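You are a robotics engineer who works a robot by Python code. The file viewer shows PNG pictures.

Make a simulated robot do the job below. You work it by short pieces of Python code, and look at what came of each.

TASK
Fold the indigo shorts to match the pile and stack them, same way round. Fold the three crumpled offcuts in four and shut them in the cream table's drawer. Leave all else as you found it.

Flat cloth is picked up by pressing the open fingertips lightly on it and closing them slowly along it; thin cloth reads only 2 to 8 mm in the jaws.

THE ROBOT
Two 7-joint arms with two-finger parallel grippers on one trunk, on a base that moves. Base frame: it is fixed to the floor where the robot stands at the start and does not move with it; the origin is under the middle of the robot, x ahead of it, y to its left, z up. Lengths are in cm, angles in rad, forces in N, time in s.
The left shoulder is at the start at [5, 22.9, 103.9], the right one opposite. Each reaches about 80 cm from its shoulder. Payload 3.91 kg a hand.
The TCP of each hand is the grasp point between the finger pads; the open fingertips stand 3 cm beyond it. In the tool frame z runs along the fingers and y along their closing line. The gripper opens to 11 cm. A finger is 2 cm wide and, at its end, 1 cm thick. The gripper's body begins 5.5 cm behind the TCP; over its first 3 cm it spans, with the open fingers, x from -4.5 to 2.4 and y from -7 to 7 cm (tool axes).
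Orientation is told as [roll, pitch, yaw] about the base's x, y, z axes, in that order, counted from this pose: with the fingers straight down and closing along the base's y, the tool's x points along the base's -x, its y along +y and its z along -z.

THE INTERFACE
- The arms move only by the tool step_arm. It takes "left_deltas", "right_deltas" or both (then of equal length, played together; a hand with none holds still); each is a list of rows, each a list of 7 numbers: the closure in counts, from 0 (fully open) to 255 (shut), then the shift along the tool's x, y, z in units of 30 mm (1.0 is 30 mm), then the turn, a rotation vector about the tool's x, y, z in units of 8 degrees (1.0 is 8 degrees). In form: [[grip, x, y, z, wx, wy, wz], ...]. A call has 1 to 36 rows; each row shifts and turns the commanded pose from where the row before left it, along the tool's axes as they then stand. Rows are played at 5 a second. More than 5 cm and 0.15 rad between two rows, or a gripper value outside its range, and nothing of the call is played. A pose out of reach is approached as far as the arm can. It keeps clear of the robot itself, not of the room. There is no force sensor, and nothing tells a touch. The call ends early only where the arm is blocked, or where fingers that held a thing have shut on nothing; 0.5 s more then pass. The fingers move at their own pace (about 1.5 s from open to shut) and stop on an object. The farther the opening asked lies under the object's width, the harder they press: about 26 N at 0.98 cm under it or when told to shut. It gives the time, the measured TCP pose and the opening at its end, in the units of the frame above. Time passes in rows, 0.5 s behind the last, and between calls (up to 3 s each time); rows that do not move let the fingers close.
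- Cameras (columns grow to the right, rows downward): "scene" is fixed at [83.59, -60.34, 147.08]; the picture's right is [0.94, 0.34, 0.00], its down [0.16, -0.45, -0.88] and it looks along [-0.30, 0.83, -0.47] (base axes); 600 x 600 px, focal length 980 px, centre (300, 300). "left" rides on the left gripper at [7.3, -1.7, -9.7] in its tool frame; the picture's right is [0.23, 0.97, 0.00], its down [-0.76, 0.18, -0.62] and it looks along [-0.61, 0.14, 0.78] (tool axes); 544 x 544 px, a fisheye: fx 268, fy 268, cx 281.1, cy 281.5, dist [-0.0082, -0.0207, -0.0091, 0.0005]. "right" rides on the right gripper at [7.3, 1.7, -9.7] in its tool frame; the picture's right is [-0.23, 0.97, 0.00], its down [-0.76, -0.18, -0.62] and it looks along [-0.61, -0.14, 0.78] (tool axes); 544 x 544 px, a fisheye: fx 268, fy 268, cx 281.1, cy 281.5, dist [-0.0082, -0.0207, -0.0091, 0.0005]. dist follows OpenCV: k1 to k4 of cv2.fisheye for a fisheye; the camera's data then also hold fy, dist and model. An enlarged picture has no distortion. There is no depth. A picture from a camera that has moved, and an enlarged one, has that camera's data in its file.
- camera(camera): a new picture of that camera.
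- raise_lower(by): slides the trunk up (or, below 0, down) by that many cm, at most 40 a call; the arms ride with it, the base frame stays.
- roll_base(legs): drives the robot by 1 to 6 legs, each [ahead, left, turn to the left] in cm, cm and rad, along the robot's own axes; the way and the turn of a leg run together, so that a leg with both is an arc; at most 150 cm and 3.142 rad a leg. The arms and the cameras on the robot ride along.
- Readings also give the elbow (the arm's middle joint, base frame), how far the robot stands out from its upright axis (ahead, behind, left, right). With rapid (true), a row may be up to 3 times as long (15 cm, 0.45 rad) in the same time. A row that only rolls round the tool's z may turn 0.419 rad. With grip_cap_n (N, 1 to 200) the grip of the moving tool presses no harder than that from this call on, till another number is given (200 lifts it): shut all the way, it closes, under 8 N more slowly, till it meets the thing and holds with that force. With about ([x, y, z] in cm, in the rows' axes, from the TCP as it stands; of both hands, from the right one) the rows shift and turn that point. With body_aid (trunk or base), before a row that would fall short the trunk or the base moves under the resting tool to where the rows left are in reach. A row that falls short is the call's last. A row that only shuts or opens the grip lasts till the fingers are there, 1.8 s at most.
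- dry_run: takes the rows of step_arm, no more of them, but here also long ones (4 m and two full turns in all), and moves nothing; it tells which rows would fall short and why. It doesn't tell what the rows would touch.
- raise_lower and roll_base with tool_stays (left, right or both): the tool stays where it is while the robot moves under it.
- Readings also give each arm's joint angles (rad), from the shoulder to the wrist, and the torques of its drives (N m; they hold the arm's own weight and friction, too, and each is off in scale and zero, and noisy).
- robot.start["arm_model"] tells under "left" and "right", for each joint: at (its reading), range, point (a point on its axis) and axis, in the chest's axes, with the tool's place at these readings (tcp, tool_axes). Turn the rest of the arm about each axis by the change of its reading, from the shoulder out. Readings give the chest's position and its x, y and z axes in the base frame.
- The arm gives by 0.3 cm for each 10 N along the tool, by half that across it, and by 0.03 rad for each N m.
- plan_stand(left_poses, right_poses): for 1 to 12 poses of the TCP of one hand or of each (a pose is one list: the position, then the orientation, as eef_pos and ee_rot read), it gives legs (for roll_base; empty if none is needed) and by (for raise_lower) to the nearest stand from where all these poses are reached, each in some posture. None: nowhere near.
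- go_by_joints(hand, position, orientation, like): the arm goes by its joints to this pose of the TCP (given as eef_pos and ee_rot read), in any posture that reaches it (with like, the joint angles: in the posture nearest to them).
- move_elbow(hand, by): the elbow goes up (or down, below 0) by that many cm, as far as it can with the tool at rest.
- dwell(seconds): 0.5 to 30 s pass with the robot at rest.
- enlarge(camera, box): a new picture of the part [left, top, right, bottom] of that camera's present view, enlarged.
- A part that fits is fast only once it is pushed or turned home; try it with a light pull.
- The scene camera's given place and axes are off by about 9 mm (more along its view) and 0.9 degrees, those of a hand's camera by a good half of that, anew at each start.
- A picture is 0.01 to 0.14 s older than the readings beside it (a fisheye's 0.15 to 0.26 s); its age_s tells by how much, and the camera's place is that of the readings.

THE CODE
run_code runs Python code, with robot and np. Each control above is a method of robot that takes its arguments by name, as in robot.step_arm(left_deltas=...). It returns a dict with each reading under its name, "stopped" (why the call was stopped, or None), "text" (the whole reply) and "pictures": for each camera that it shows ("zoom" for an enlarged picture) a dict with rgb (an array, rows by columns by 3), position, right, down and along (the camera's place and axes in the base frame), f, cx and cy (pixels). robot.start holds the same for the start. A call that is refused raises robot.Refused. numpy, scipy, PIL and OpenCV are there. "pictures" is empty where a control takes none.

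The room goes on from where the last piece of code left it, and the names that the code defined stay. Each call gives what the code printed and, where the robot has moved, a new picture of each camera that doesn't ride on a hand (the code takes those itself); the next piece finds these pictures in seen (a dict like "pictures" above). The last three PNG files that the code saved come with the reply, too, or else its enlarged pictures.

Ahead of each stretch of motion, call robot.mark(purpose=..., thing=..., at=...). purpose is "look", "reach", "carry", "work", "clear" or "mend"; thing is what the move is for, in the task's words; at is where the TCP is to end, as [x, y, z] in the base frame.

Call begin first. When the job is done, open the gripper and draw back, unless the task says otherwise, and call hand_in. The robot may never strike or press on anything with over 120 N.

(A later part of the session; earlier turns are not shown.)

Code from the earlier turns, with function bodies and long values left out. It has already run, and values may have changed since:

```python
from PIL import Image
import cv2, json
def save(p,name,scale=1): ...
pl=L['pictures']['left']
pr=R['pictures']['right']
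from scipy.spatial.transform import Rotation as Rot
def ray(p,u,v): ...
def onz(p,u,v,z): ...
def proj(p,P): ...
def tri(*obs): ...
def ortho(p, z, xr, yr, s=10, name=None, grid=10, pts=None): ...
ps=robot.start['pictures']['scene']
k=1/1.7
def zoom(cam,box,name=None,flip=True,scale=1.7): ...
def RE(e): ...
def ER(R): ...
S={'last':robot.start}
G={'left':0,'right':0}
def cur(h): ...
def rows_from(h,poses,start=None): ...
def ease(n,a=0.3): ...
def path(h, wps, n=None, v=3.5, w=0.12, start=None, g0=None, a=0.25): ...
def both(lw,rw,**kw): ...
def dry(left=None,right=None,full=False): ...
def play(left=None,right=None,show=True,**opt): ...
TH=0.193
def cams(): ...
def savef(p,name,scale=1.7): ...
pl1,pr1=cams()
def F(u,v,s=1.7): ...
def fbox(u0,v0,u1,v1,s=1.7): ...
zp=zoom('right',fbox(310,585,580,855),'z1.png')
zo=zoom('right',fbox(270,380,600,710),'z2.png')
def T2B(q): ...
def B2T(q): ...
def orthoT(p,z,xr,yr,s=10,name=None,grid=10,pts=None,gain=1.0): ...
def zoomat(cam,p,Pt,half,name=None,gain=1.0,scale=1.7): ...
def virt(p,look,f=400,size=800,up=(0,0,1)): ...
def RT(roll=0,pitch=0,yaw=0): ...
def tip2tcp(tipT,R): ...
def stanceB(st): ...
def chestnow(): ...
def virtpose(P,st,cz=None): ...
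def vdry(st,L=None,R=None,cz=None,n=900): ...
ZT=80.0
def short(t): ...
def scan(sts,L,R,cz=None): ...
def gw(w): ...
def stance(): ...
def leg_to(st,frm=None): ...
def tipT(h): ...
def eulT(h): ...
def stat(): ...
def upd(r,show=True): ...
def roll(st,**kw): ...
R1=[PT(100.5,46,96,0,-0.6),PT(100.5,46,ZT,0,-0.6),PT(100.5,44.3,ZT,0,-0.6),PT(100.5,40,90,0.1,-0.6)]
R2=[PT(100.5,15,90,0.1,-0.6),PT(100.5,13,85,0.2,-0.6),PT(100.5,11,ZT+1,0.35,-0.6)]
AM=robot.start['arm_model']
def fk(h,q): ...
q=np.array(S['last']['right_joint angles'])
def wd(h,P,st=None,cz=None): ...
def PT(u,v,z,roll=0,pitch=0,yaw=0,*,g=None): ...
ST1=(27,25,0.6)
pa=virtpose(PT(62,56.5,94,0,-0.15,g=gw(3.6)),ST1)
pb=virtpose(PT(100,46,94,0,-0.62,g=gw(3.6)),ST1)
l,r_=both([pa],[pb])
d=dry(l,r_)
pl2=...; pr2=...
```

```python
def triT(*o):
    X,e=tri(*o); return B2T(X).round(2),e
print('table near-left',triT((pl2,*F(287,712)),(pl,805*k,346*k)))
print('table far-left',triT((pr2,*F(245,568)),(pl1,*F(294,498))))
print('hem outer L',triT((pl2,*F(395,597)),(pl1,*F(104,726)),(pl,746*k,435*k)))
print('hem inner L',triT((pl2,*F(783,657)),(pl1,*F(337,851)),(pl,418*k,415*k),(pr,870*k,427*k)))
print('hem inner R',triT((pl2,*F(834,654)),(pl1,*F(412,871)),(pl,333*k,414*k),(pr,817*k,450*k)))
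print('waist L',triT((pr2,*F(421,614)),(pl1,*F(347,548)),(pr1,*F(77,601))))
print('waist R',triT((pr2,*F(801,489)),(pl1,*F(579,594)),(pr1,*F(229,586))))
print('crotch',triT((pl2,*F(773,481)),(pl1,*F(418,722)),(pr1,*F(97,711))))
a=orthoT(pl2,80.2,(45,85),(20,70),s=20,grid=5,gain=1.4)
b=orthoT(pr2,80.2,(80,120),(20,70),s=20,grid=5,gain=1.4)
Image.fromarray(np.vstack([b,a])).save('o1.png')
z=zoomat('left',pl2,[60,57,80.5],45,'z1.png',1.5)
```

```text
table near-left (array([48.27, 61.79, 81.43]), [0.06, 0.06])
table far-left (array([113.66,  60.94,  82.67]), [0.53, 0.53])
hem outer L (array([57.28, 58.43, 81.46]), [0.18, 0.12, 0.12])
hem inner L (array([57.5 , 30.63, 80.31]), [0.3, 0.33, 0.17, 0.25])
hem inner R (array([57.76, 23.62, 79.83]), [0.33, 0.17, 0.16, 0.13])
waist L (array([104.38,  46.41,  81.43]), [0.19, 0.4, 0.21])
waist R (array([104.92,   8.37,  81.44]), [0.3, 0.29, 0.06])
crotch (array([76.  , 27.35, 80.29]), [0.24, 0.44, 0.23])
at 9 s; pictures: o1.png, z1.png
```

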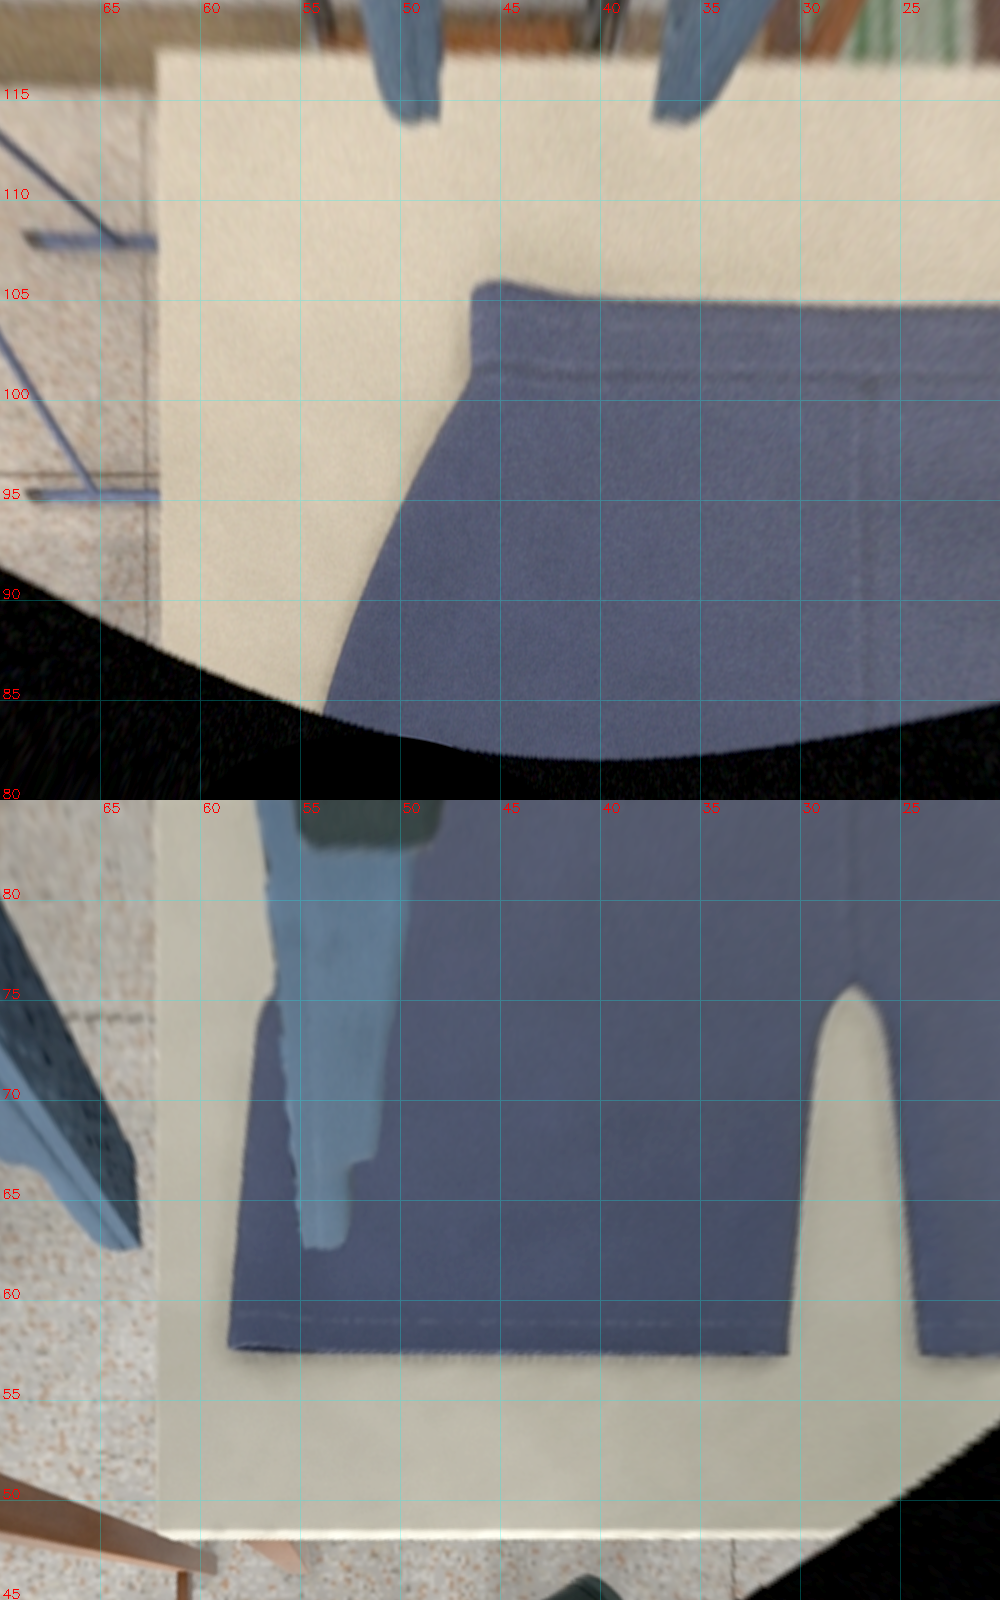

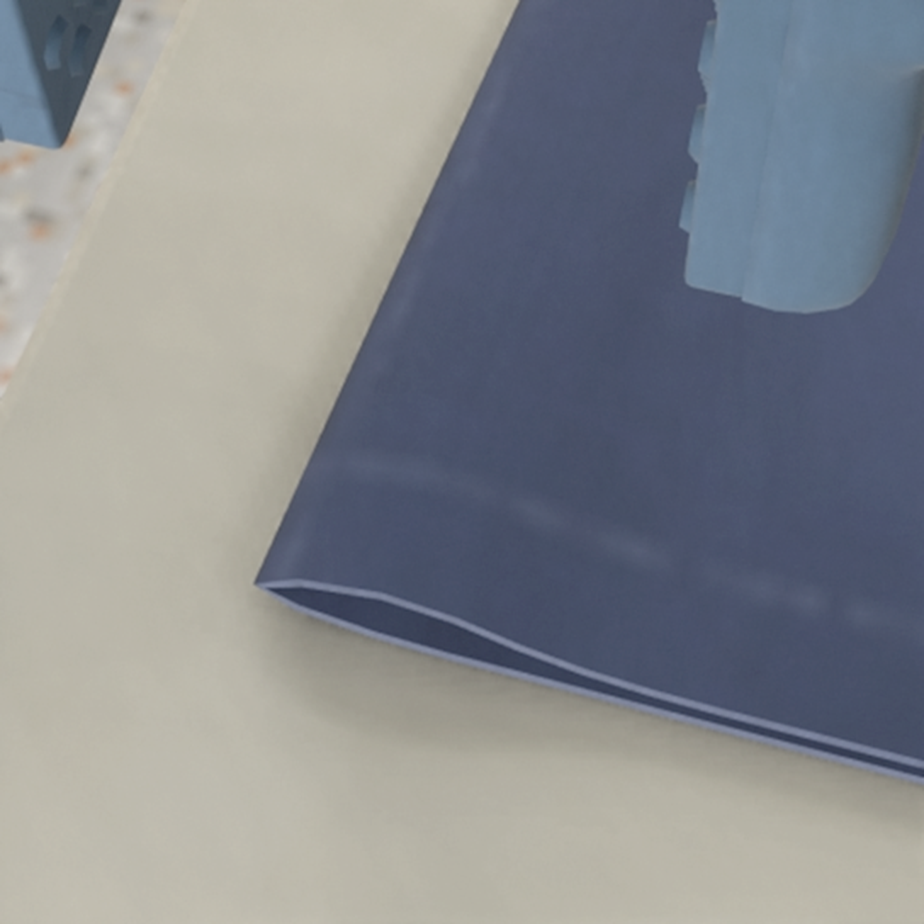

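```python
def K(u,v): return ((u+0.5)/1.7-0.5,(v+0.5)/1.7-0.5)
V={'pl':(pl,'left'),'pr':(pr,'right'),'pl1':(pl1,'left'),'pr1':(pr1,'right'),'pl2':(pl2,'left'),'pr2':(pr2,'right'),'ps':(ps,'scene')}
OBS={
'tNL':{'pl2':F(287,712),'pl':K(805,346),'ps':(298,286)},
'tFL':{'pr2':F(245,568),'pl1':F(294,498)},
'hOL':{'pl2':F(395,597),'pl1':F(104,726),'pl':K(746,435),'ps':(353,296)},
'hIL':{'pl2':F(783,657),'pl1':F(337,851),'pl':K(418,415),'pr':K(870,427),'ps':(329,397)},
'hIR':{'pl2':F(834,654),'pl1':F(412,871),'pl':K(333,414),'pr':K(817,450),'ps':(319,429)},
'hOR':{'pr1':F(284,847),'pl':K(98,421),'ps':(279,592)},
'wL':{'pr2':F(421,614),'pl1':F(347,548),'pr1':F(77,601)},
'wR':{'pr2':F(801,489),'pl1':F(579,594),'pr1':F(229,586)},
'cr':{'pl2':F(773,481),'pl1':F(418,722),'pr1':F(97,711),'ps':(480,426)},
'pFL':{'pl1':F(706,676),'pr1':F(324,637)},
'pFR':{'pl1':F(826,670),'pr1':F(514,600)},
'tNR':{'pr1':F(793,750),'pr':K(141,594)},
}
def sheet(OBS,name,h=10,m=7):
    tiles=[]
    for f,o in OBS.items():
        for vn,(u,v) in o.items():
            im=V[vn][0]['rgb']; M=np.array([[m,0,h*m-u*m],[0,m,h*m-v*m]],float)
            t=cv2.warpAffine(np.ascontiguousarray(im),M,(2*h*m,2*h*m),flags=cv2.INTER_CUBIC)
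            cv2.drawMarker(t,(h*m,h*m),(255,0,0),cv2.MARKER_CROSS,9,1); cv2.putText(t,f+' '+vn,(2,12),0,0.45,(255,255,0),1); tiles.append(t)
    while len(tiles)%8: tiles.append(np.zeros_like(tiles[0]))
    Image.fromarray(np.vstack([np.hstack(tiles[i:i+8]) for i in range(0,len(tiles),8)])).save(name)
sheet(OBS,'sh.png')
zf1=zoom('left',fbox(300,400,560,620),'z1.png'); zf2=zoom('right',fbox(320,400,580,620),'z2.png')
```

```text
at 9 s; pictures: sh.png, z1.png, z2.png
```

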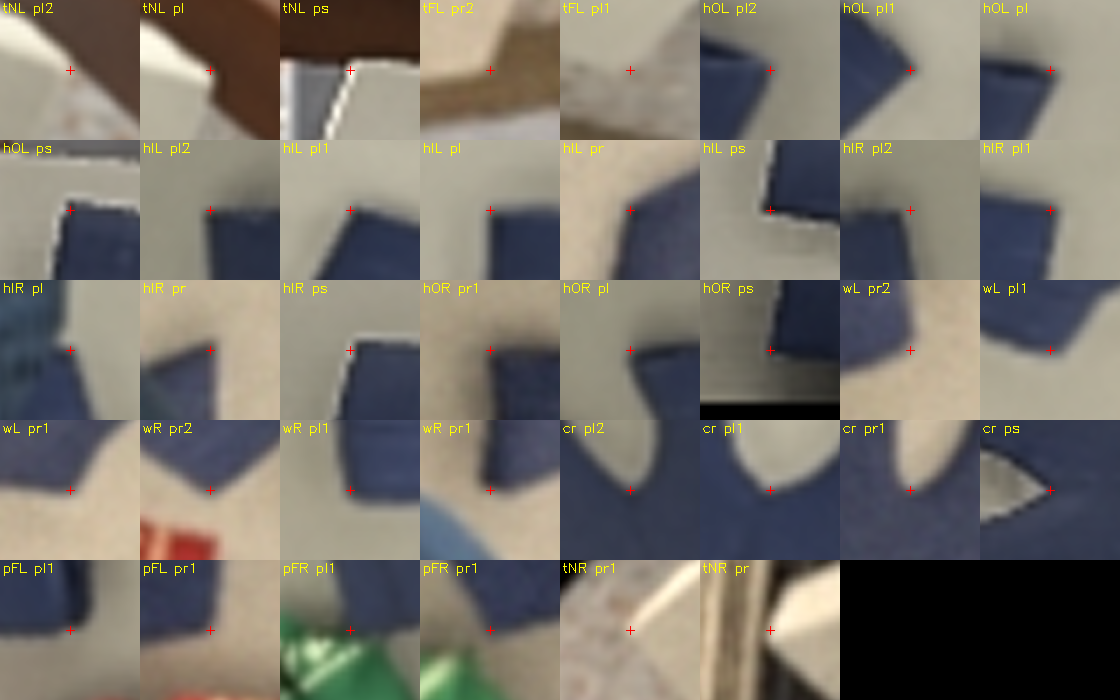

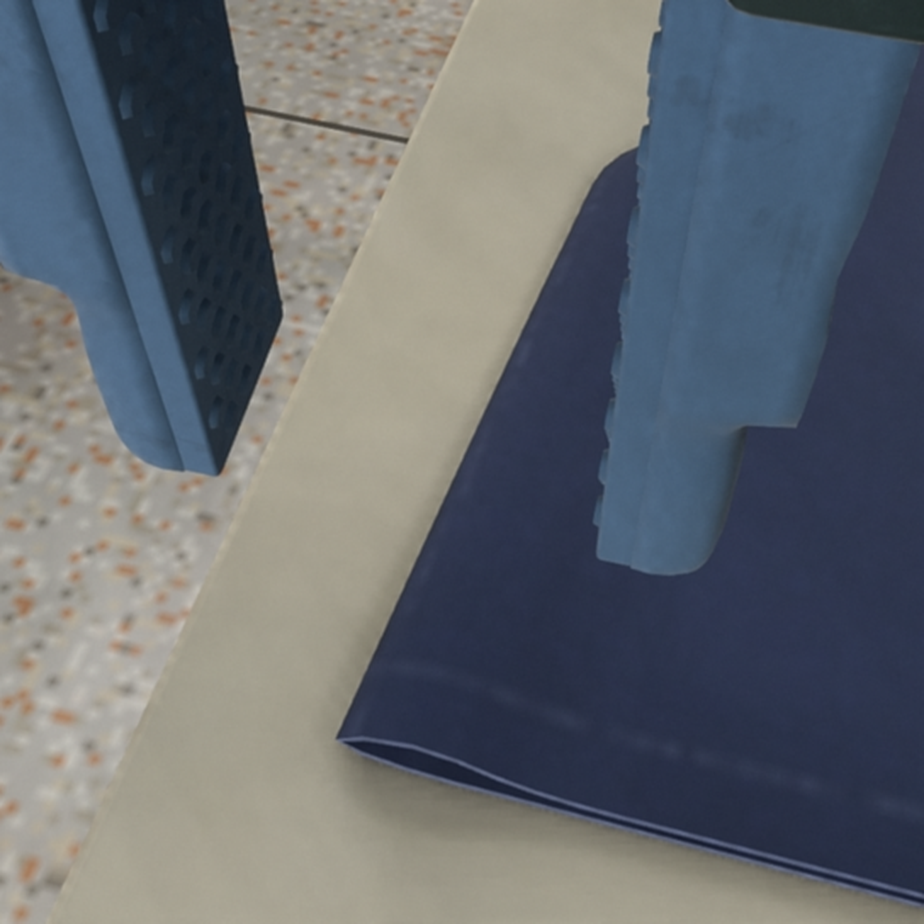

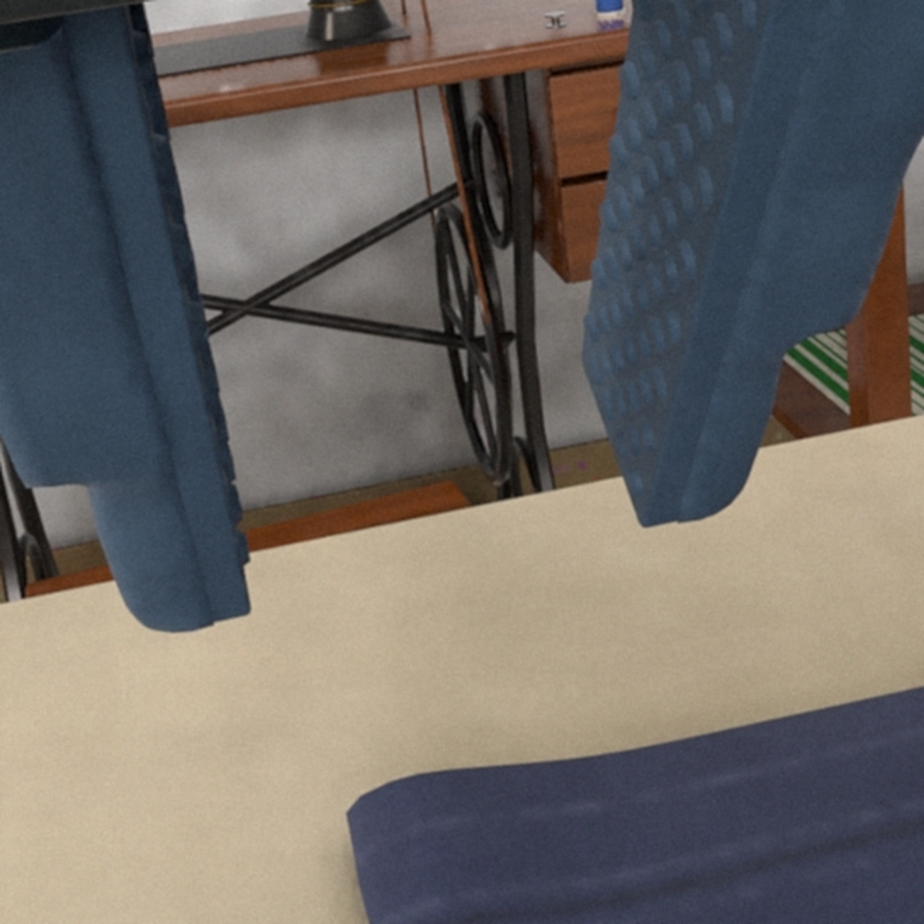

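```python
from scipy.optimize import least_squares
def adj(f,v,du,dv): a=OBS[f][v]; OBS[f][v]=(a[0]+du,a[1]+dv)
adj('tFL','pr2',0.5,-1); adj('tFL','pl1',0,-1); adj('hOL','pl',0.8,0); adj('hOL','ps',0,-0.7); adj('hIL','pl2',-0.7,0); adj('hIL','ps',-0.5,0)
adj('hIR','pl2',-1.2,0); adj('hIR','pl1',1,-0.6); adj('hIR','pl',0.5,0); adj('hIR','pr',0.8,-1); adj('hIR','ps',1,-0.7); adj('hIL','pl1',0.4,0); adj('tNL','ps',0,-1)
OBS.pop('pFL');OBS.pop('pFR');OBS.pop('wL');OBS.pop('wR')
OBS['wL']={'pr2':F(421,614),'pl1':F(347,548),'pr1':F(77,601)}; OBS['wR']={'pr2':F(801,489),'pl1':F(579,594),'pr1':F(229,586)}
CAL={'left':np.zeros(6),'right':np.zeros(6),'scene':np.zeros(6)}
def corr(p,c):
    M=np.array([p['right'],p['down'],p['along']]).T
    M2=M@Rot.from_rotvec(c[3:]).as_matrix(); q=dict(p)
    q['position']=np.array(p['position'])+M@c[:3]; q['right'],q['down'],q['along']=M2[:,0],M2[:,1],M2[:,2]; return q
pL,RL=cur('left'); pR,RR=cur('right')
FING=[('left',zf1,F(219,475),pL+RL.apply([1,1.755,2.97])),('left',zf1,F(283,316),pL+RL.apply([-1,1.755,2.97])),('left',zf1,F(597,558),pL+RL.apply([1,-1.755,2.97])),
('right',zf2,F(250,613),pR+RR.apply([1,1.74,2.97])),('right',zf2,F(641,527),pR+RR.apply([1,-1.74,2.97])),('right',zf2,F(583,358),pR+RR.apply([-1,-1.74,2.97])),
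('left',pl2,F(591,567),pL+RL.apply([1,-5.5,2.97])),('left',pl2,F(257,494),pL+RL.apply([1,5.5,2.97])),
('right',pr2,F(270,582),pR+RR.apply([1,5.5,2.97])),('right',pr2,F(612,510),pR+RR.apply([1,-5.5,2.97]))]
for c,p,uv,P in FING: print(c,((proj(p,P)-uv)/p['f']*57.3).round(2))
names=list(OBS); vn=[v for v in V if v!='ps']
X0=np.array([tri(*[(V[v][0],*uv) for v,uv in OBS[f].items() if v!='ps' or len(OBS[f])<3])[0] for f in names])
def res(x,zfix=None,verbose=False):
    C={'left':x[0:6],'right':x[6:12],'scene':x[12:18]}; zt=x[18]; D=x[19:19+6*len(vn)].reshape(-1,6); X=x[19+6*len(vn):].reshape(-1,3); r=[]
    for c,s in(('left',.55),('right',.55),('scene',1)): r+=list(C[c][:3]/(0.7*s))+list(C[c][3:]/(0.012*s))
    r+=list((D[:,:3]/0.2).ravel())+list((D[:,3:]/0.003).ravel())
    for i,f in enumerate(names):
        for v,uv in OBS[f].items():
            p=corr(V[v][0],C[V[v][1]]+(D[vn.index(v)] if v!='ps' else 0)); e=(proj(p,X[i])-uv); r+=list(e/(2.0 if f[0]=='w' else 0.8))
            if verbose and abs(e).max()>1: print(f,v,e.round(1))
        if f[0]=='t': r.append((X[i,2]-zt)/0.05)
        if f[0]=='h' or f=='cr': r.append((X[i,2]-zt-0.5)/0.25)
    for c,p,uv,P in FING: r+=list((proj(corr(p,C[c]),P)-uv)/p['f']/0.004)
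    if zfix: r.append((zt-zfix)/0.1)
    return np.array(r)
x0=np.r_[np.zeros(18),80,np.zeros(6*len(vn)),X0.ravel()]
sol=least_squares(res,x0); x=sol.x; res(x,verbose=True)
print('cost',sol.cost,'zt',x[18],'sd',np.sqrt(np.linalg.inv(sol.jac.T@sol.jac)[18,18]))
for i,c in enumerate(CAL): CAL[c]=x[6*i:6*i+6]; print(c,CAL[c][:3].round(2),np.degrees(CAL[c][3:]).round(2))
for f,P in zip(names,x[19+6*len(vn):].reshape(-1,3)): print(f,B2T(P).round(2))
```

```text
left [-3.68 -0.12]
left [-3.5   0.17]
left [-3.03  0.12]
right [-0.98  2.01]
right [0.15 1.62]
right [0.19 1.59]
left [-2.32  0.2 ]
left [-3.22 -0.48]
right [-1.27  2.  ]
right [0.58 1.32]
cost 23.383236704570752 zt 79.49209719605139 sd 0.2282940530427026
left [-0.66 -0.05  0.41] [ 0.08 -0.5  -0.23]
right [0.07 0.26 0.74] [-0.13 -0.59 -0.17]
scene [ 0.05 -0.49  0.31] [ 1.26  0.04 -0.18]
tNL [49.01 61.74 79.49]
tFL [118.98  62.23  79.49]
hOL [58.09 57.97 80.24]
hIL [57.94 29.53 79.96]
hIR [57.9  22.65 79.89]
hOR [57.77 -5.27 80.02]
cr [76.89 26.19 79.91]
tNR [ 48.76 -58.51  79.49]
wL [106.6   45.94  80.06]
wR [105.73   7.04  81.05]
at 9 s; pictures: none, as the robot has not moved
```

```python
def cam(c): return corr(robot.camera(camera=c)['pictures'][c],CAL[c])
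def cams(): return cam('left'),cam('right')
def zoom(cam_,box,name=None,flip=True,scale=1.7,gain=1.0):
    z=corr(robot.enlarge(camera=cam_,box=[int(b) for b in box])['pictures']['zoom'],CAL[cam_])
    if name:
        a=z['rgb'] if cam_=='scene' else z['rgb'][::-1,::-1]
        a=(255*(a/255.)**(1/gain)).astype(np.uint8)
        im=Image.fromarray(np.ascontiguousarray(a)); im.resize((int(im.width*scale),int(im.height*scale)),Image.LANCZOS).save(name)
    return z
def zoomat(cam_,p,Pt,half,name=None,gain=1.0,scale=1.7):
    uv=proj(p,T2B(Pt)); H=p['rgb'].shape[0]
    uv=np.clip(uv,half,H-half)
    return zoom(cam_,[uv[0]-half,uv[1]-half,uv[0]+half,uv[1]+half],name,scale=scale,gain=gain)
cl2,cr2=corr(pl2,CAL['left']),corr(pr2,CAL['right']); cl1,cr1=corr(pl1,CAL['left']),corr(pr1,CAL['right']); cs=corr(ps,CAL['scene'])
a=orthoT(cl2,80.1,(52,80),(20,70),s=20,grid=5,gain=1.4)
b=orthoT(cr2,80.3,(85,112),(20,70),s=20,grid=5,gain=1.4)
Image.fromarray(np.vstack([b,a])).save('o1.png')
orthoT([cr1,corr(zo,CAL['right']),corr(zp,CAL['right'])],81,(45,125),(-65,35),s=10,name='o2.png',gain=1.3,grid=5);
ZT=79.6
L1=[PT(62,55,92,0,-0.15),PT(62,55,ZT,0,-0.15),PT(62,53.4,ZT,0,-0.15),PT(62,39,98,0.1,-0.15)]
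R1=[PT(101,44,92,0,-0.6),PT(101,44,ZT,0,-0.6),PT(101,42.3,ZT,0,-0.6),PT(101,38,90,0.1,-0.6)]
L2=[PT(62,14,98,0.1,-0.15),PT(62,7,89,0.2,-0.15),PT(62,0,ZT+1,0.35,-0.15)]
R2=[PT(101,14,90,0.1,-0.6),PT(101,13,85,0.2,-0.6),PT(101,10.5,ZT+1,0.35,-0.6)]
for st in[(28,21,0.6),(29,21,0.55),(30,21,0.5),(30,20,0.55)]:
    print([wd('right',p,st) for p in R1+[]],[wd('right',p,(st[0],st[1]-25,st[2])) for p in R2]); scan([st],L1,R1); scan([(st[0],st[1]-25,st[2])],L2,R2)
```

```text
[58.8, 58.8, 57.7, 53.6] [54.2, 52.4, 50.3]
(28, 21, 0.6) every row is in reach
(28, -4, 0.6) left hand would fall short: row 3 (row 3: joint 2 at its end (1 is at the shoulder); short by 0.4 cm and 0.0 rad; the last pose is in reach with the trunk moved by 5.0 cm
[59.3, 59.2, 58.1, 53.9] [54.5, 52.7, 50.5]
(29, 21, 0.55) every row is in reach
(29, -4, 0.55) every row is in reach
[59.7, 59.7, 58.5, 54.3] [54.9, 53.0, 50.8]
(30, 21, 0.5) every row is in reach
(30, -4, 0.5) every row is in reach
[59.2, 59.2, 58.0, 53.7] [54.3, 52.4, 50.1]
(30, 20, 0.55) every row is in reach
(30, -5, 0.55) every row is in reach
at 9 s; pictures: scene, o1.png, o2.png
```

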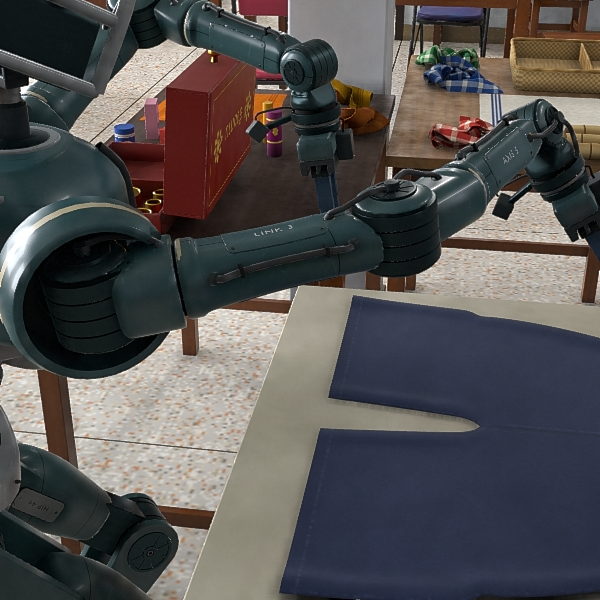

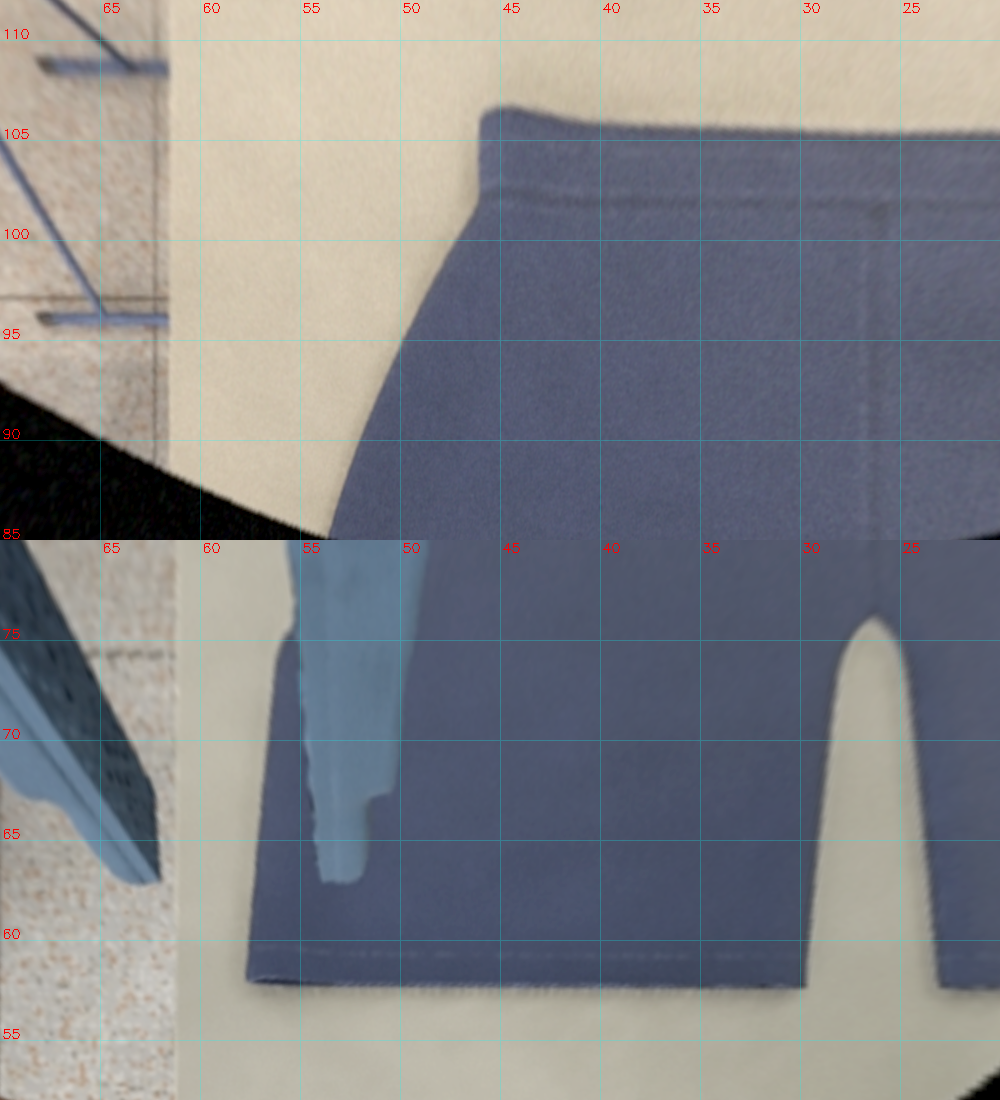

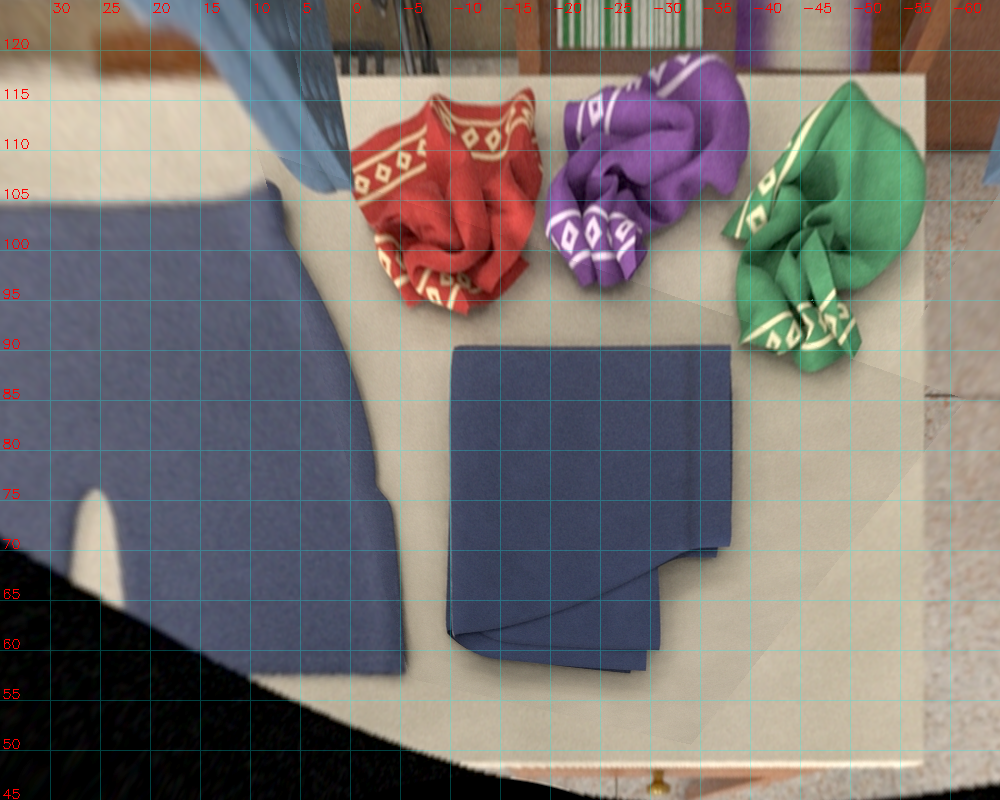

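```python
robot.mark(purpose='reach',thing='the indigo shorts, left side seam',at=list(T2B([62,54.9,83])))
roll((29.5,22,0.55))
l,r_=both([PT(62,54.9,82.2,0,-0.15)],[PT(101.3,43.9,82.8,0,-0.6)],v=2.2)
d=dry(l,r_)
if 'every row' in d['text']:
    play(l,r_)
    pl3,pr3=cams()
    a=zoomat('left',pl3,tipT('left'),75,gain=1.4); b=zoomat('right',pr3,tipT('right'),75,gain=1.4)
    def pair(a,b,name,gain=1.4,scale=1.4):
        im=np.hstack([a['rgb'][::-1,::-1],b['rgb'][::-1,::-1]]); im=(255*(im/255.)**(1/gain)).astype(np.uint8)
        im=Image.fromarray(im); im.resize((int(im.width*scale),int(im.height*scale)),Image.LANCZOS).save(name)
    pair(a,b,'z1.png')
    A=orthoT(a,80.2,(54,70),(47,65),s=40,grid=2,gain=1.4); B=orthoT(b,80.4,(94,110),(36,54),s=40,grid=2,gain=1.4)
    Image.fromarray(np.hstack([A,B])).save('o1.png')
    print(S['last']['left_joint torques'],S['last']['right_joint torques'])
```

```text
t 10.9 stopped None stance [29.404 21.938  0.551] cz 103.86 out [74.0, 30.0, 41.0, 36.0]
  left tip [65.86 51.71 94.04] rpy [-0.002 -0.152 -0.046] w 3.51 elb [ 36.  66. 120.] q [ 2.17  0.43 -1.96  1.7   2.02 -1.28  0.54]
  right tip [103.36  39.37  93.95] rpy [ 0.011 -0.62  -0.058] w 3.48 elb [ 75.  15. 108.] q [ 1.73  0.3  -1.61  0.83  1.12 -1.4   1.16]
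every row is in reach
t 13.0 stopped None stance [29.407 21.957  0.551] cz 103.81 out [75.0, 30.0, 45.0, 33.0]
  left tip [62.01 54.93 82.22] rpy [ 0.    -0.152 -0.005] w 3.51 elb [ 35.  70. 115.] q [ 2.05  0.55 -2.15  1.91  1.77 -1.04  0.67]
  right tip [101.32  43.96  82.8 ] rpy [ 0.002 -0.6   -0.001] w 3.48 elb [ 74.  18. 103.] q [ 1.54  0.19 -1.62  0.75  1.03 -1.26  1.22]
[16.4, -0.25, 5.14, -2.73, -0.05, -0.17, -0.02] [21.32, 1.85, 3.62, -0.32, -0.5, 0.28, 0.19]
at 13 s; pictures: scene, z1.png, o1.png
```

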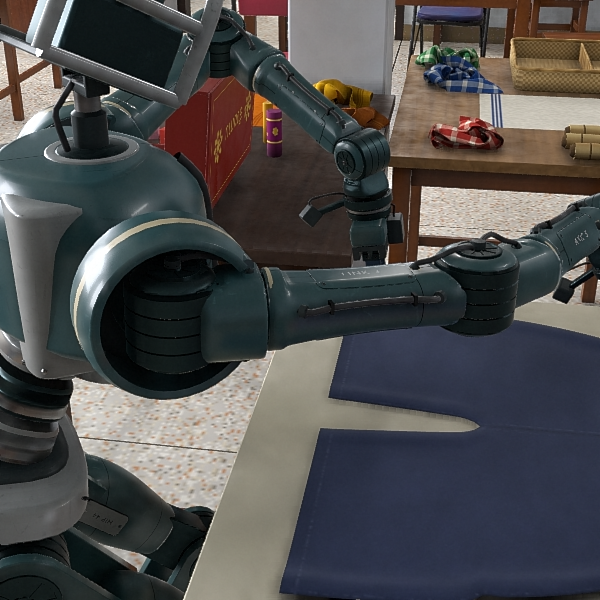

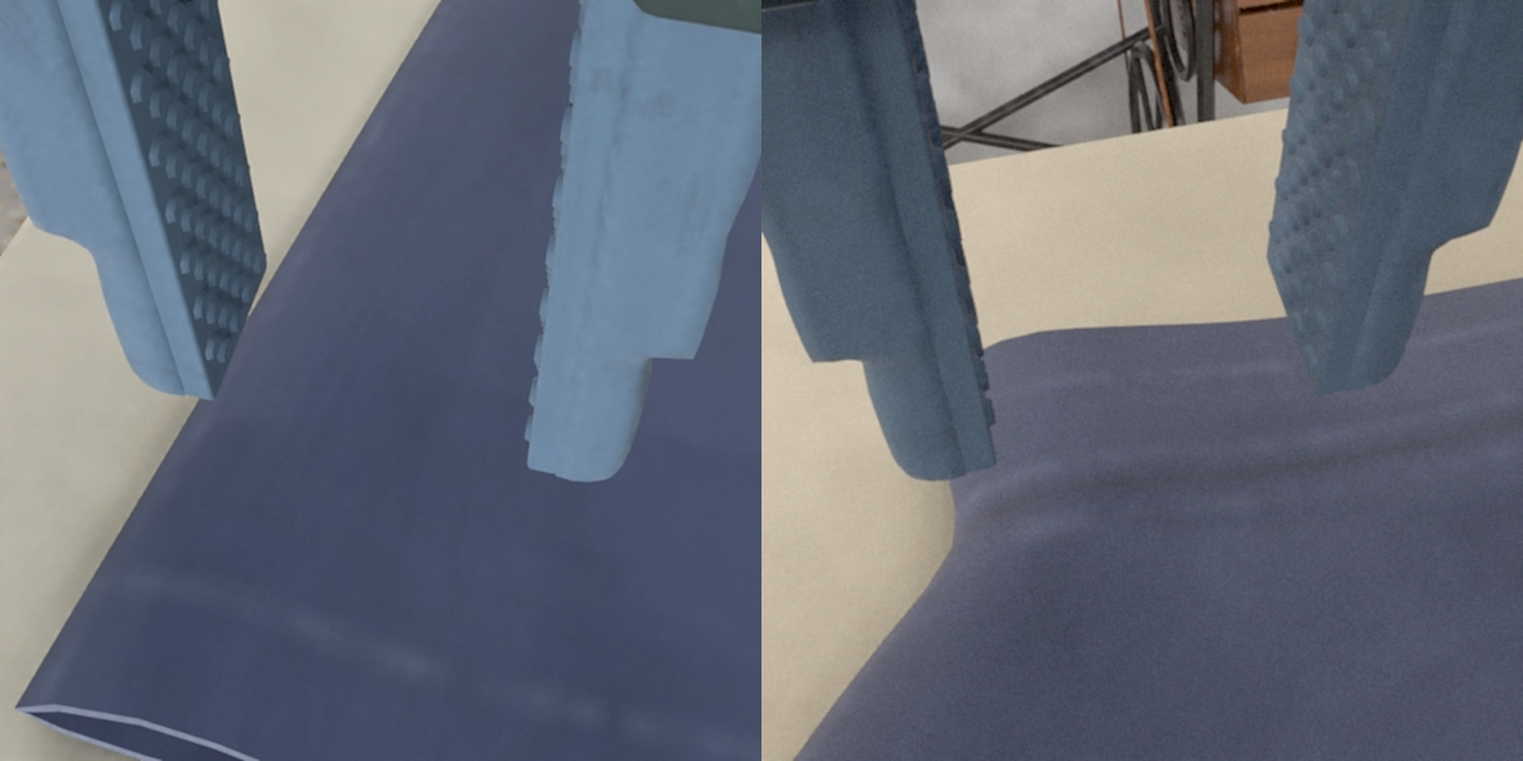

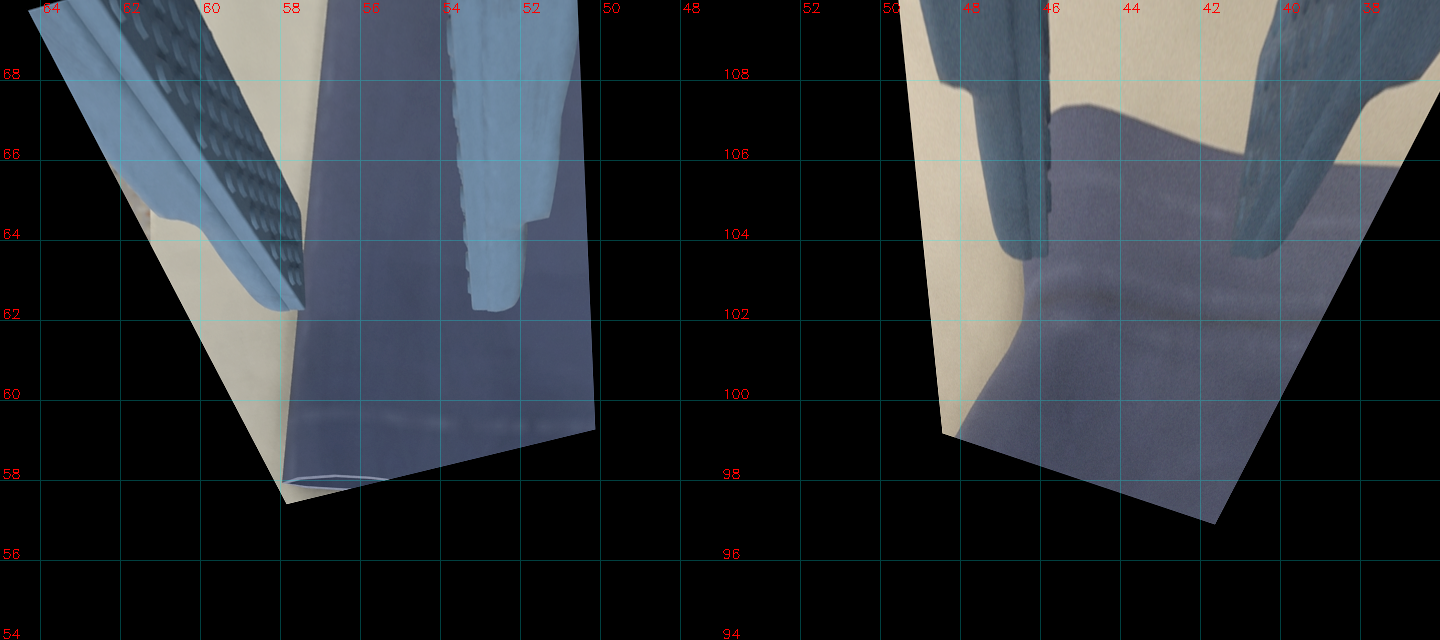

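```python
def jac(h,q):
    p0,R0_,_=fk(h,q); J=np.zeros((6,7))
    for i in range(7):
        q2=np.array(q,float); q2[i]+=1e-4; p,R,_=fk(h,q2); J[:3,i]=(p-p0)/1e-4/100; J[3:,i]=(R*R0_.inv()).as_rotvec()/1e-4
    return J
def fz(h,r,ref):
    J=jac(h,r[h+'_joint angles']); dt=np.array(r[h+'_joint torques'])-np.array(ref[h+'_joint torques']); j=J[2]
    return round(float(-(j@dt)/(j@j)),1)
l,r_=both([PT(62,55.0,80.6,0,-0.15)],[PT(101.3,44.3,81.0,0,-0.6)],n=4)
ref=play(l,r_)
def dz_rows(h,dz):
    p,R=cur(h); return [[G[h]]+list(R.inv().apply([0,0,dz])/3)+[0,0,0]]
for i in range(3):
    r=robot.step_arm(left_deltas=dz_rows('left',-0.25),right_deltas=dz_rows('right',-0.25)); S['last']=r
    print(r['time'],r['stopped'],[(tipT(h).round(2),fz(h,r,ref)) for h in('left','right')],r['left_joint torques'],r['right_joint torques'],r['chest position'][2])
```

```text
t 14.1 stopped None stance [29.406 21.947  0.551] cz 103.82 out [75.0, 30.0, 45.0, 32.0]
  left tip [62.04 54.92 80.57] rpy [-0.    -0.152  0.004] w 3.51 elb [ 36.  70. 115.] q [ 2.01  0.54 -2.16  1.91  1.73 -1.01  0.69]
  right tip [101.28  44.2   81.11] rpy [ 0.002 -0.602 -0.003] w 3.51 elb [ 74.  18. 102.] q [ 1.51  0.17 -1.62  0.72  1.01 -1.24  1.23]
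14.8 None [(array([62.01, 54.92, 80.5 ]), 2.4), (array([101.28,  44.21,  81.07]), 3.5)] [14.82, -0.74, 4.21, -1.93, 0.21, -0.22, -0.06] [17.31, 1.51, 2.67, 0.6, 0.07, 0.17, 0.19] 104.25
15.3 None [(array([62.01, 54.92, 80.48]), 9.5), (array([101.28,  44.19,  81.08]), 9.4)] [11.38, -1.8, 2.85, -1.78, 0.12, -0.01, 0.04] [13.28, 0.56, 1.96, 0.57, 0.4, 0.22, 0.21] 104.24
15.7 None [(array([62.01, 54.93, 80.47]), 13.1), (array([101.28,  44.19,  81.07]), 12.8)] [9.78, -0.94, 1.73, -1.9, 0.04, -0.16, 0.04] [10.87, 0.6, 1.91, 0.11, 0.65, 0.13, 0.23] 104.24
at 16 s; pictures: scene
```

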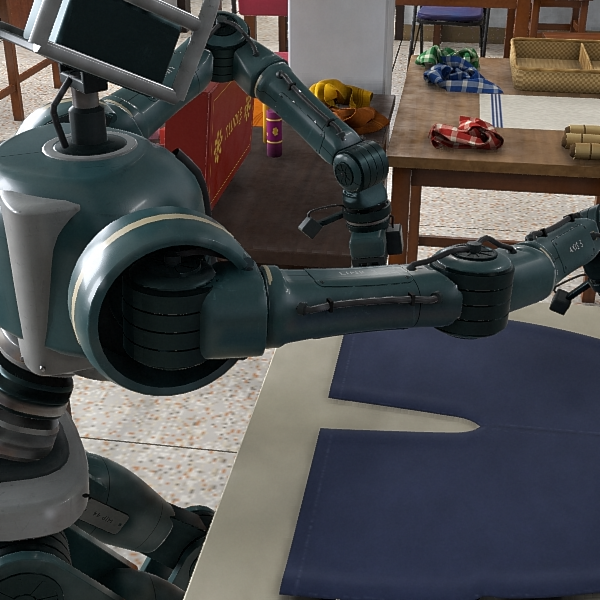

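```python
CMD={}
def meas(h):
    r=S['last']; return np.array(r[h+'_eef_pos'],float),RE(r[h+'_ee_rot'])
def sync(hs=('left','right')):
    for h in hs: CMD[h]=meas(h)
def cur(h): return CMD[h]
CMD['left']=PT(62,55.0,79.85,0,-0.15)[:2]; CMD['right']=PT(101.3,44.3,80.25,0,-0.6)[:2]
def tipT(h):
    p,R=meas(h); return B2T(p+3*R.apply([0,0,1]))
def eulT(h):
    p,R=meas(h); return ER(Rot.from_euler('z',-TH)*R)
def ctip(h):
    p,R=CMD[h]; return B2T(p+3*R.apply([0,0,1]))
def stat():
    r=S['last']; print('t',r['time'],'stopped',r['stopped'],'stance',stance(),'cz',r['chest position'][2])
    for h in('left','right'): print(' ',h,'tip',tipT(h).round(2),'off',(tipT(h)-ctip(h)).round(2),'rpy',eulT(h).round(2),'w',r[h+'_grip_width'],'elb',B2T(r[h+'_elbow']).round(0),'q',np.round(r[h+'_joint angles'],2))
def play(left=None,right=None,show=True,**opt):
    rows={};PS={'left':left,'right':right}
    for h in PS:
        if PS[h]: rows[h]=rows_from(h,PS[h])
    n=max(len(x) for x in rows.values())
    for h in rows:
        while len(rows[h])<n: rows[h].append([rows[h][-1][0],0,0,0,0,0,0])
    for i in range(0,n,36):
        r=robot.step_arm(**{h+'_deltas':rows[h][i:i+36] for h in rows},**opt)
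        S['last']=r
        for h in rows:
            j=min(i+35,len(PS[h])-1); G[h]=rows[h][j][0]; CMD[h]=(np.array(PS[h][j][0],float),PS[h][j][1])
        if r['stopped']:
            print(r['text'][:600]); sync(list(rows)); break
    return upd(r,show)
def roll(st,**kw):
    r=robot.roll_base(legs=[leg_to(st)],**kw); S['last']=r; sync(); stat()
    if r['stopped']: print(r['text'][:400])
    return r
def close_rows(h,w0,shift=(0,0,0),dz=0.0,step=0.5):
    # slow close from opening w0; the TCP shifts by `shift` (table axes) meanwhile
    p,R=cur(h); p=p+[0,0,dz]; out=[]
    if dz: out.append((p,R,G[h]))
    n=int(np.ceil(w0/step)); s=T2B(np.array(shift,float))
    for i in range(1,n+1): out.append((p+s*i/n,R,gw(w0*(1-i/n))))
    out+= [out[-1]]*2
    return out
robot.mark(purpose='work',thing='the indigo shorts: pinch the left side seam',at=list(T2B([62,53.6,83])))
r=play(close_rows('left',3.6,(0,-1.3,0),dz=0.35),close_rows('right',3.6,(0,-1.3,0),dz=0.45))
print([fz(h,r,ref) for h in('left','right')])
def closeups(name='z1.png',half=90):
    a,b=cams(); a=zoomat('left',a,tipT('left'),half); b=zoomat('right',b,tipT('right'),half); pair(a,b,name); return a,b
closeups();
```

```text
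t 18.0 stopped None stance [29.331 21.931  0.551] cz 104.23
  left tip [62.08 53.8  80.51] off [0.08 0.1  0.31] rpy [ 0.   -0.16  0.  ] w 0.48 elb [ 36.  69. 115.] q [ 2.    0.52 -2.16  1.92  1.71 -1.    0.74]
  right tip [101.22  43.15  81.16] off [-0.08  0.15  0.46] rpy [ 0.  -0.6 -0. ] w 0.63 elb [ 74.  17. 102.] q [ 1.51  0.22 -1.64  0.79  1.01 -1.24  1.25]
[7.3, 5.3]
at 18 s; pictures: scene, z1.png
```

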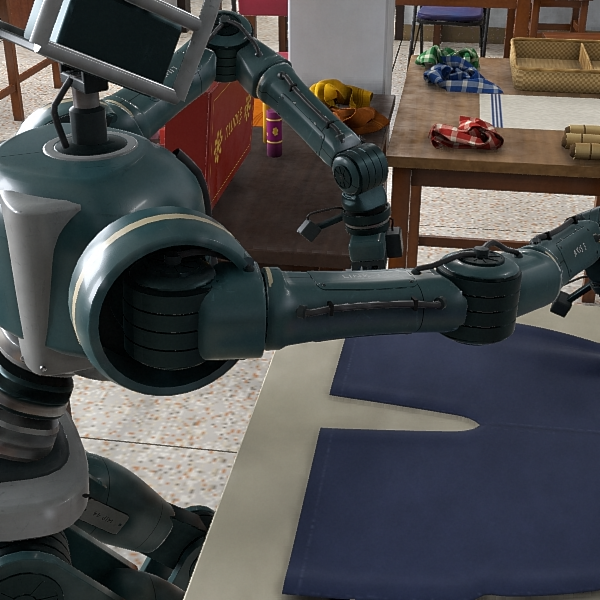

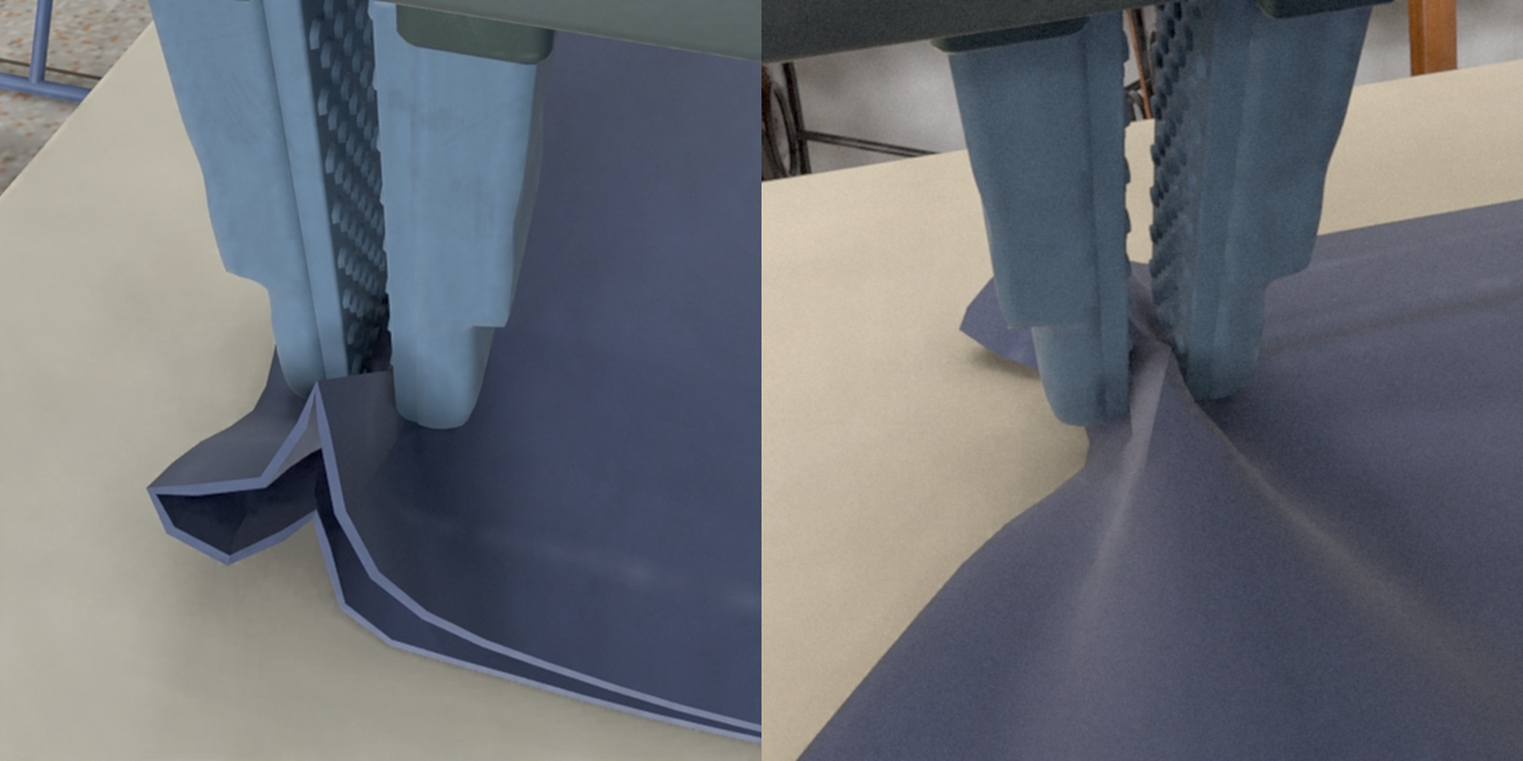

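```python
ZT=80.1
robot.mark(purpose='work',thing='the indigo shorts: fold the left half over the right',at=list(T2B([62,0,84])))
l,r_=both([PT(62,50,86.5,0,-0.15),PT(62,39.5,99,0.05,-0.15)],[PT(101.3,41.8,84.3,0,-0.6),PT(101.3,38.5,90.3,0.05,-0.6)],n=11)
d=dry(l,r_)
if 'every row' in d['text']:
    play(l,r_)
    def views(name='v.png',scale=1.45,gain=1.3):
        a,b=cams(); pair(a,b,name,gain=gain,scale=scale); return a,b
    views();
```

```text
every row is in reach
t 20.7 stopped None stance [29.386 21.951  0.551] cz 103.92
  left tip [62.13 39.48 99.03] off [ 0.13 -0.02  0.03] rpy [ 0.05 -0.14  0.  ] w 0.22 elb [ 39.  60. 125.] q [ 2.33  0.22 -1.81  1.79  2.14 -1.35  0.9 ]
  right tip [101.31  38.52  90.35] off [0.01 0.02 0.05] rpy [ 0.04 -0.6   0.01] w 0.52 elb [ 76.  10. 107.] q [ 1.67  0.44 -1.6   1.09  1.09 -1.37  1.22]
at 21 s; pictures: scene, v.png
```

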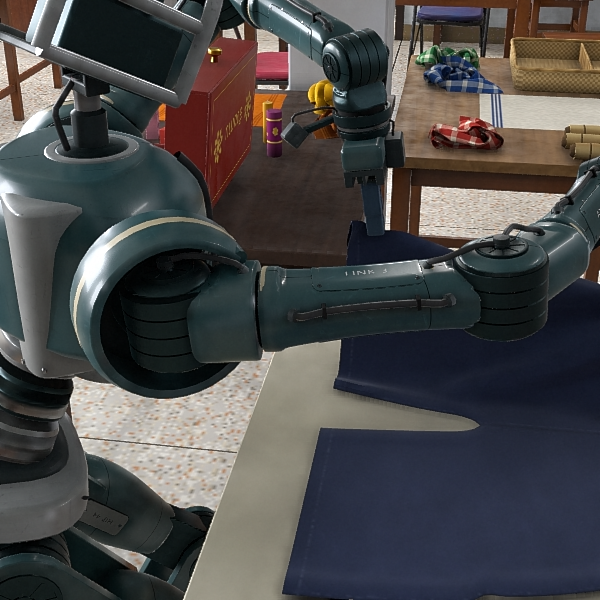

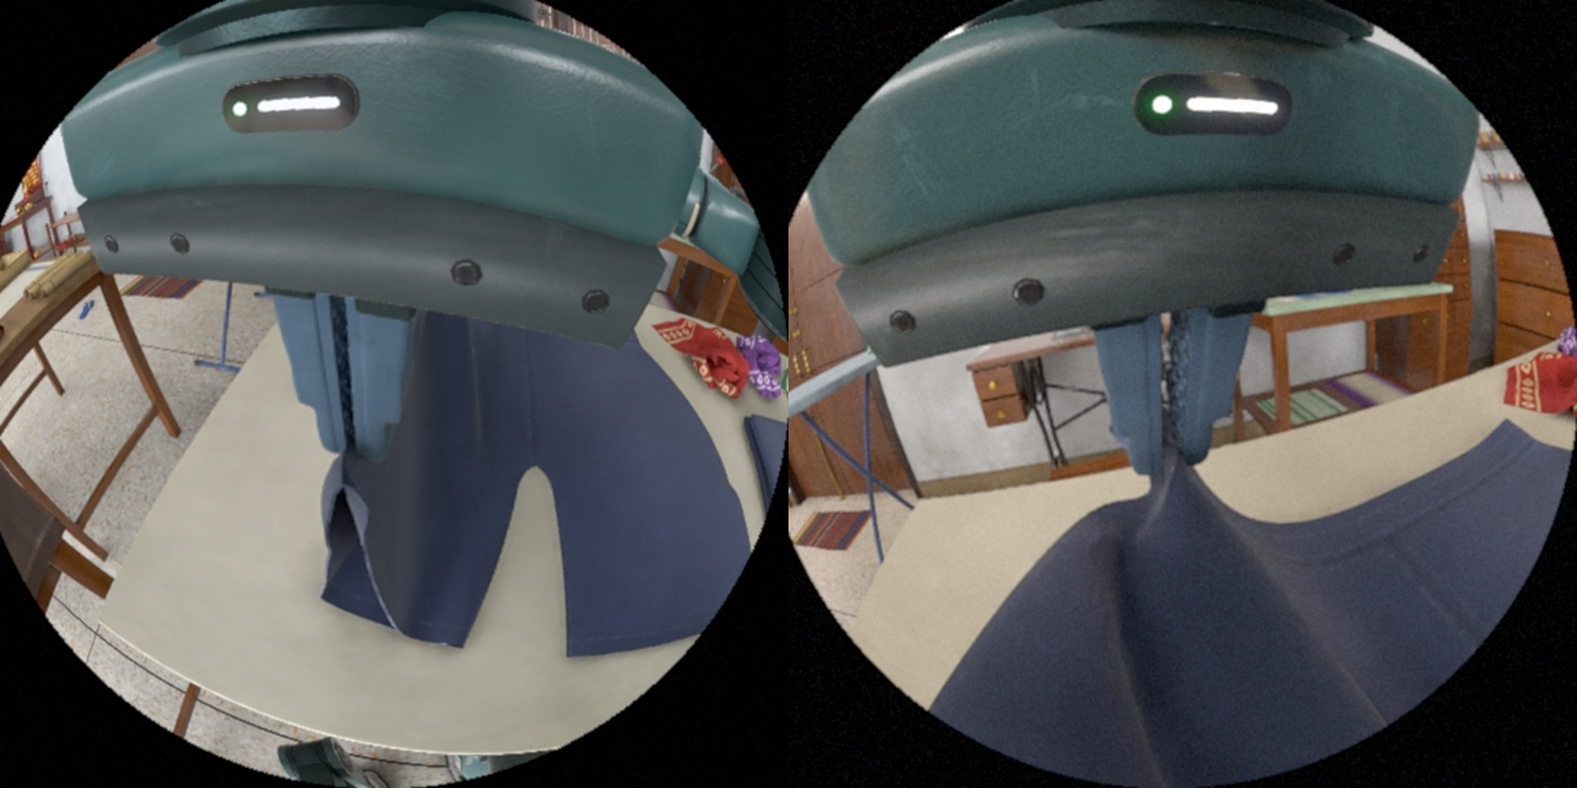

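```python
za=zoom('left',fbox(300,470,620,790),'z1.png',gain=1.7)
zb=zoom('scene',[300,180,520,400],'z2.png',gain=1.7)
```

```text
at 21 s; pictures: z1.png, z2.png
```

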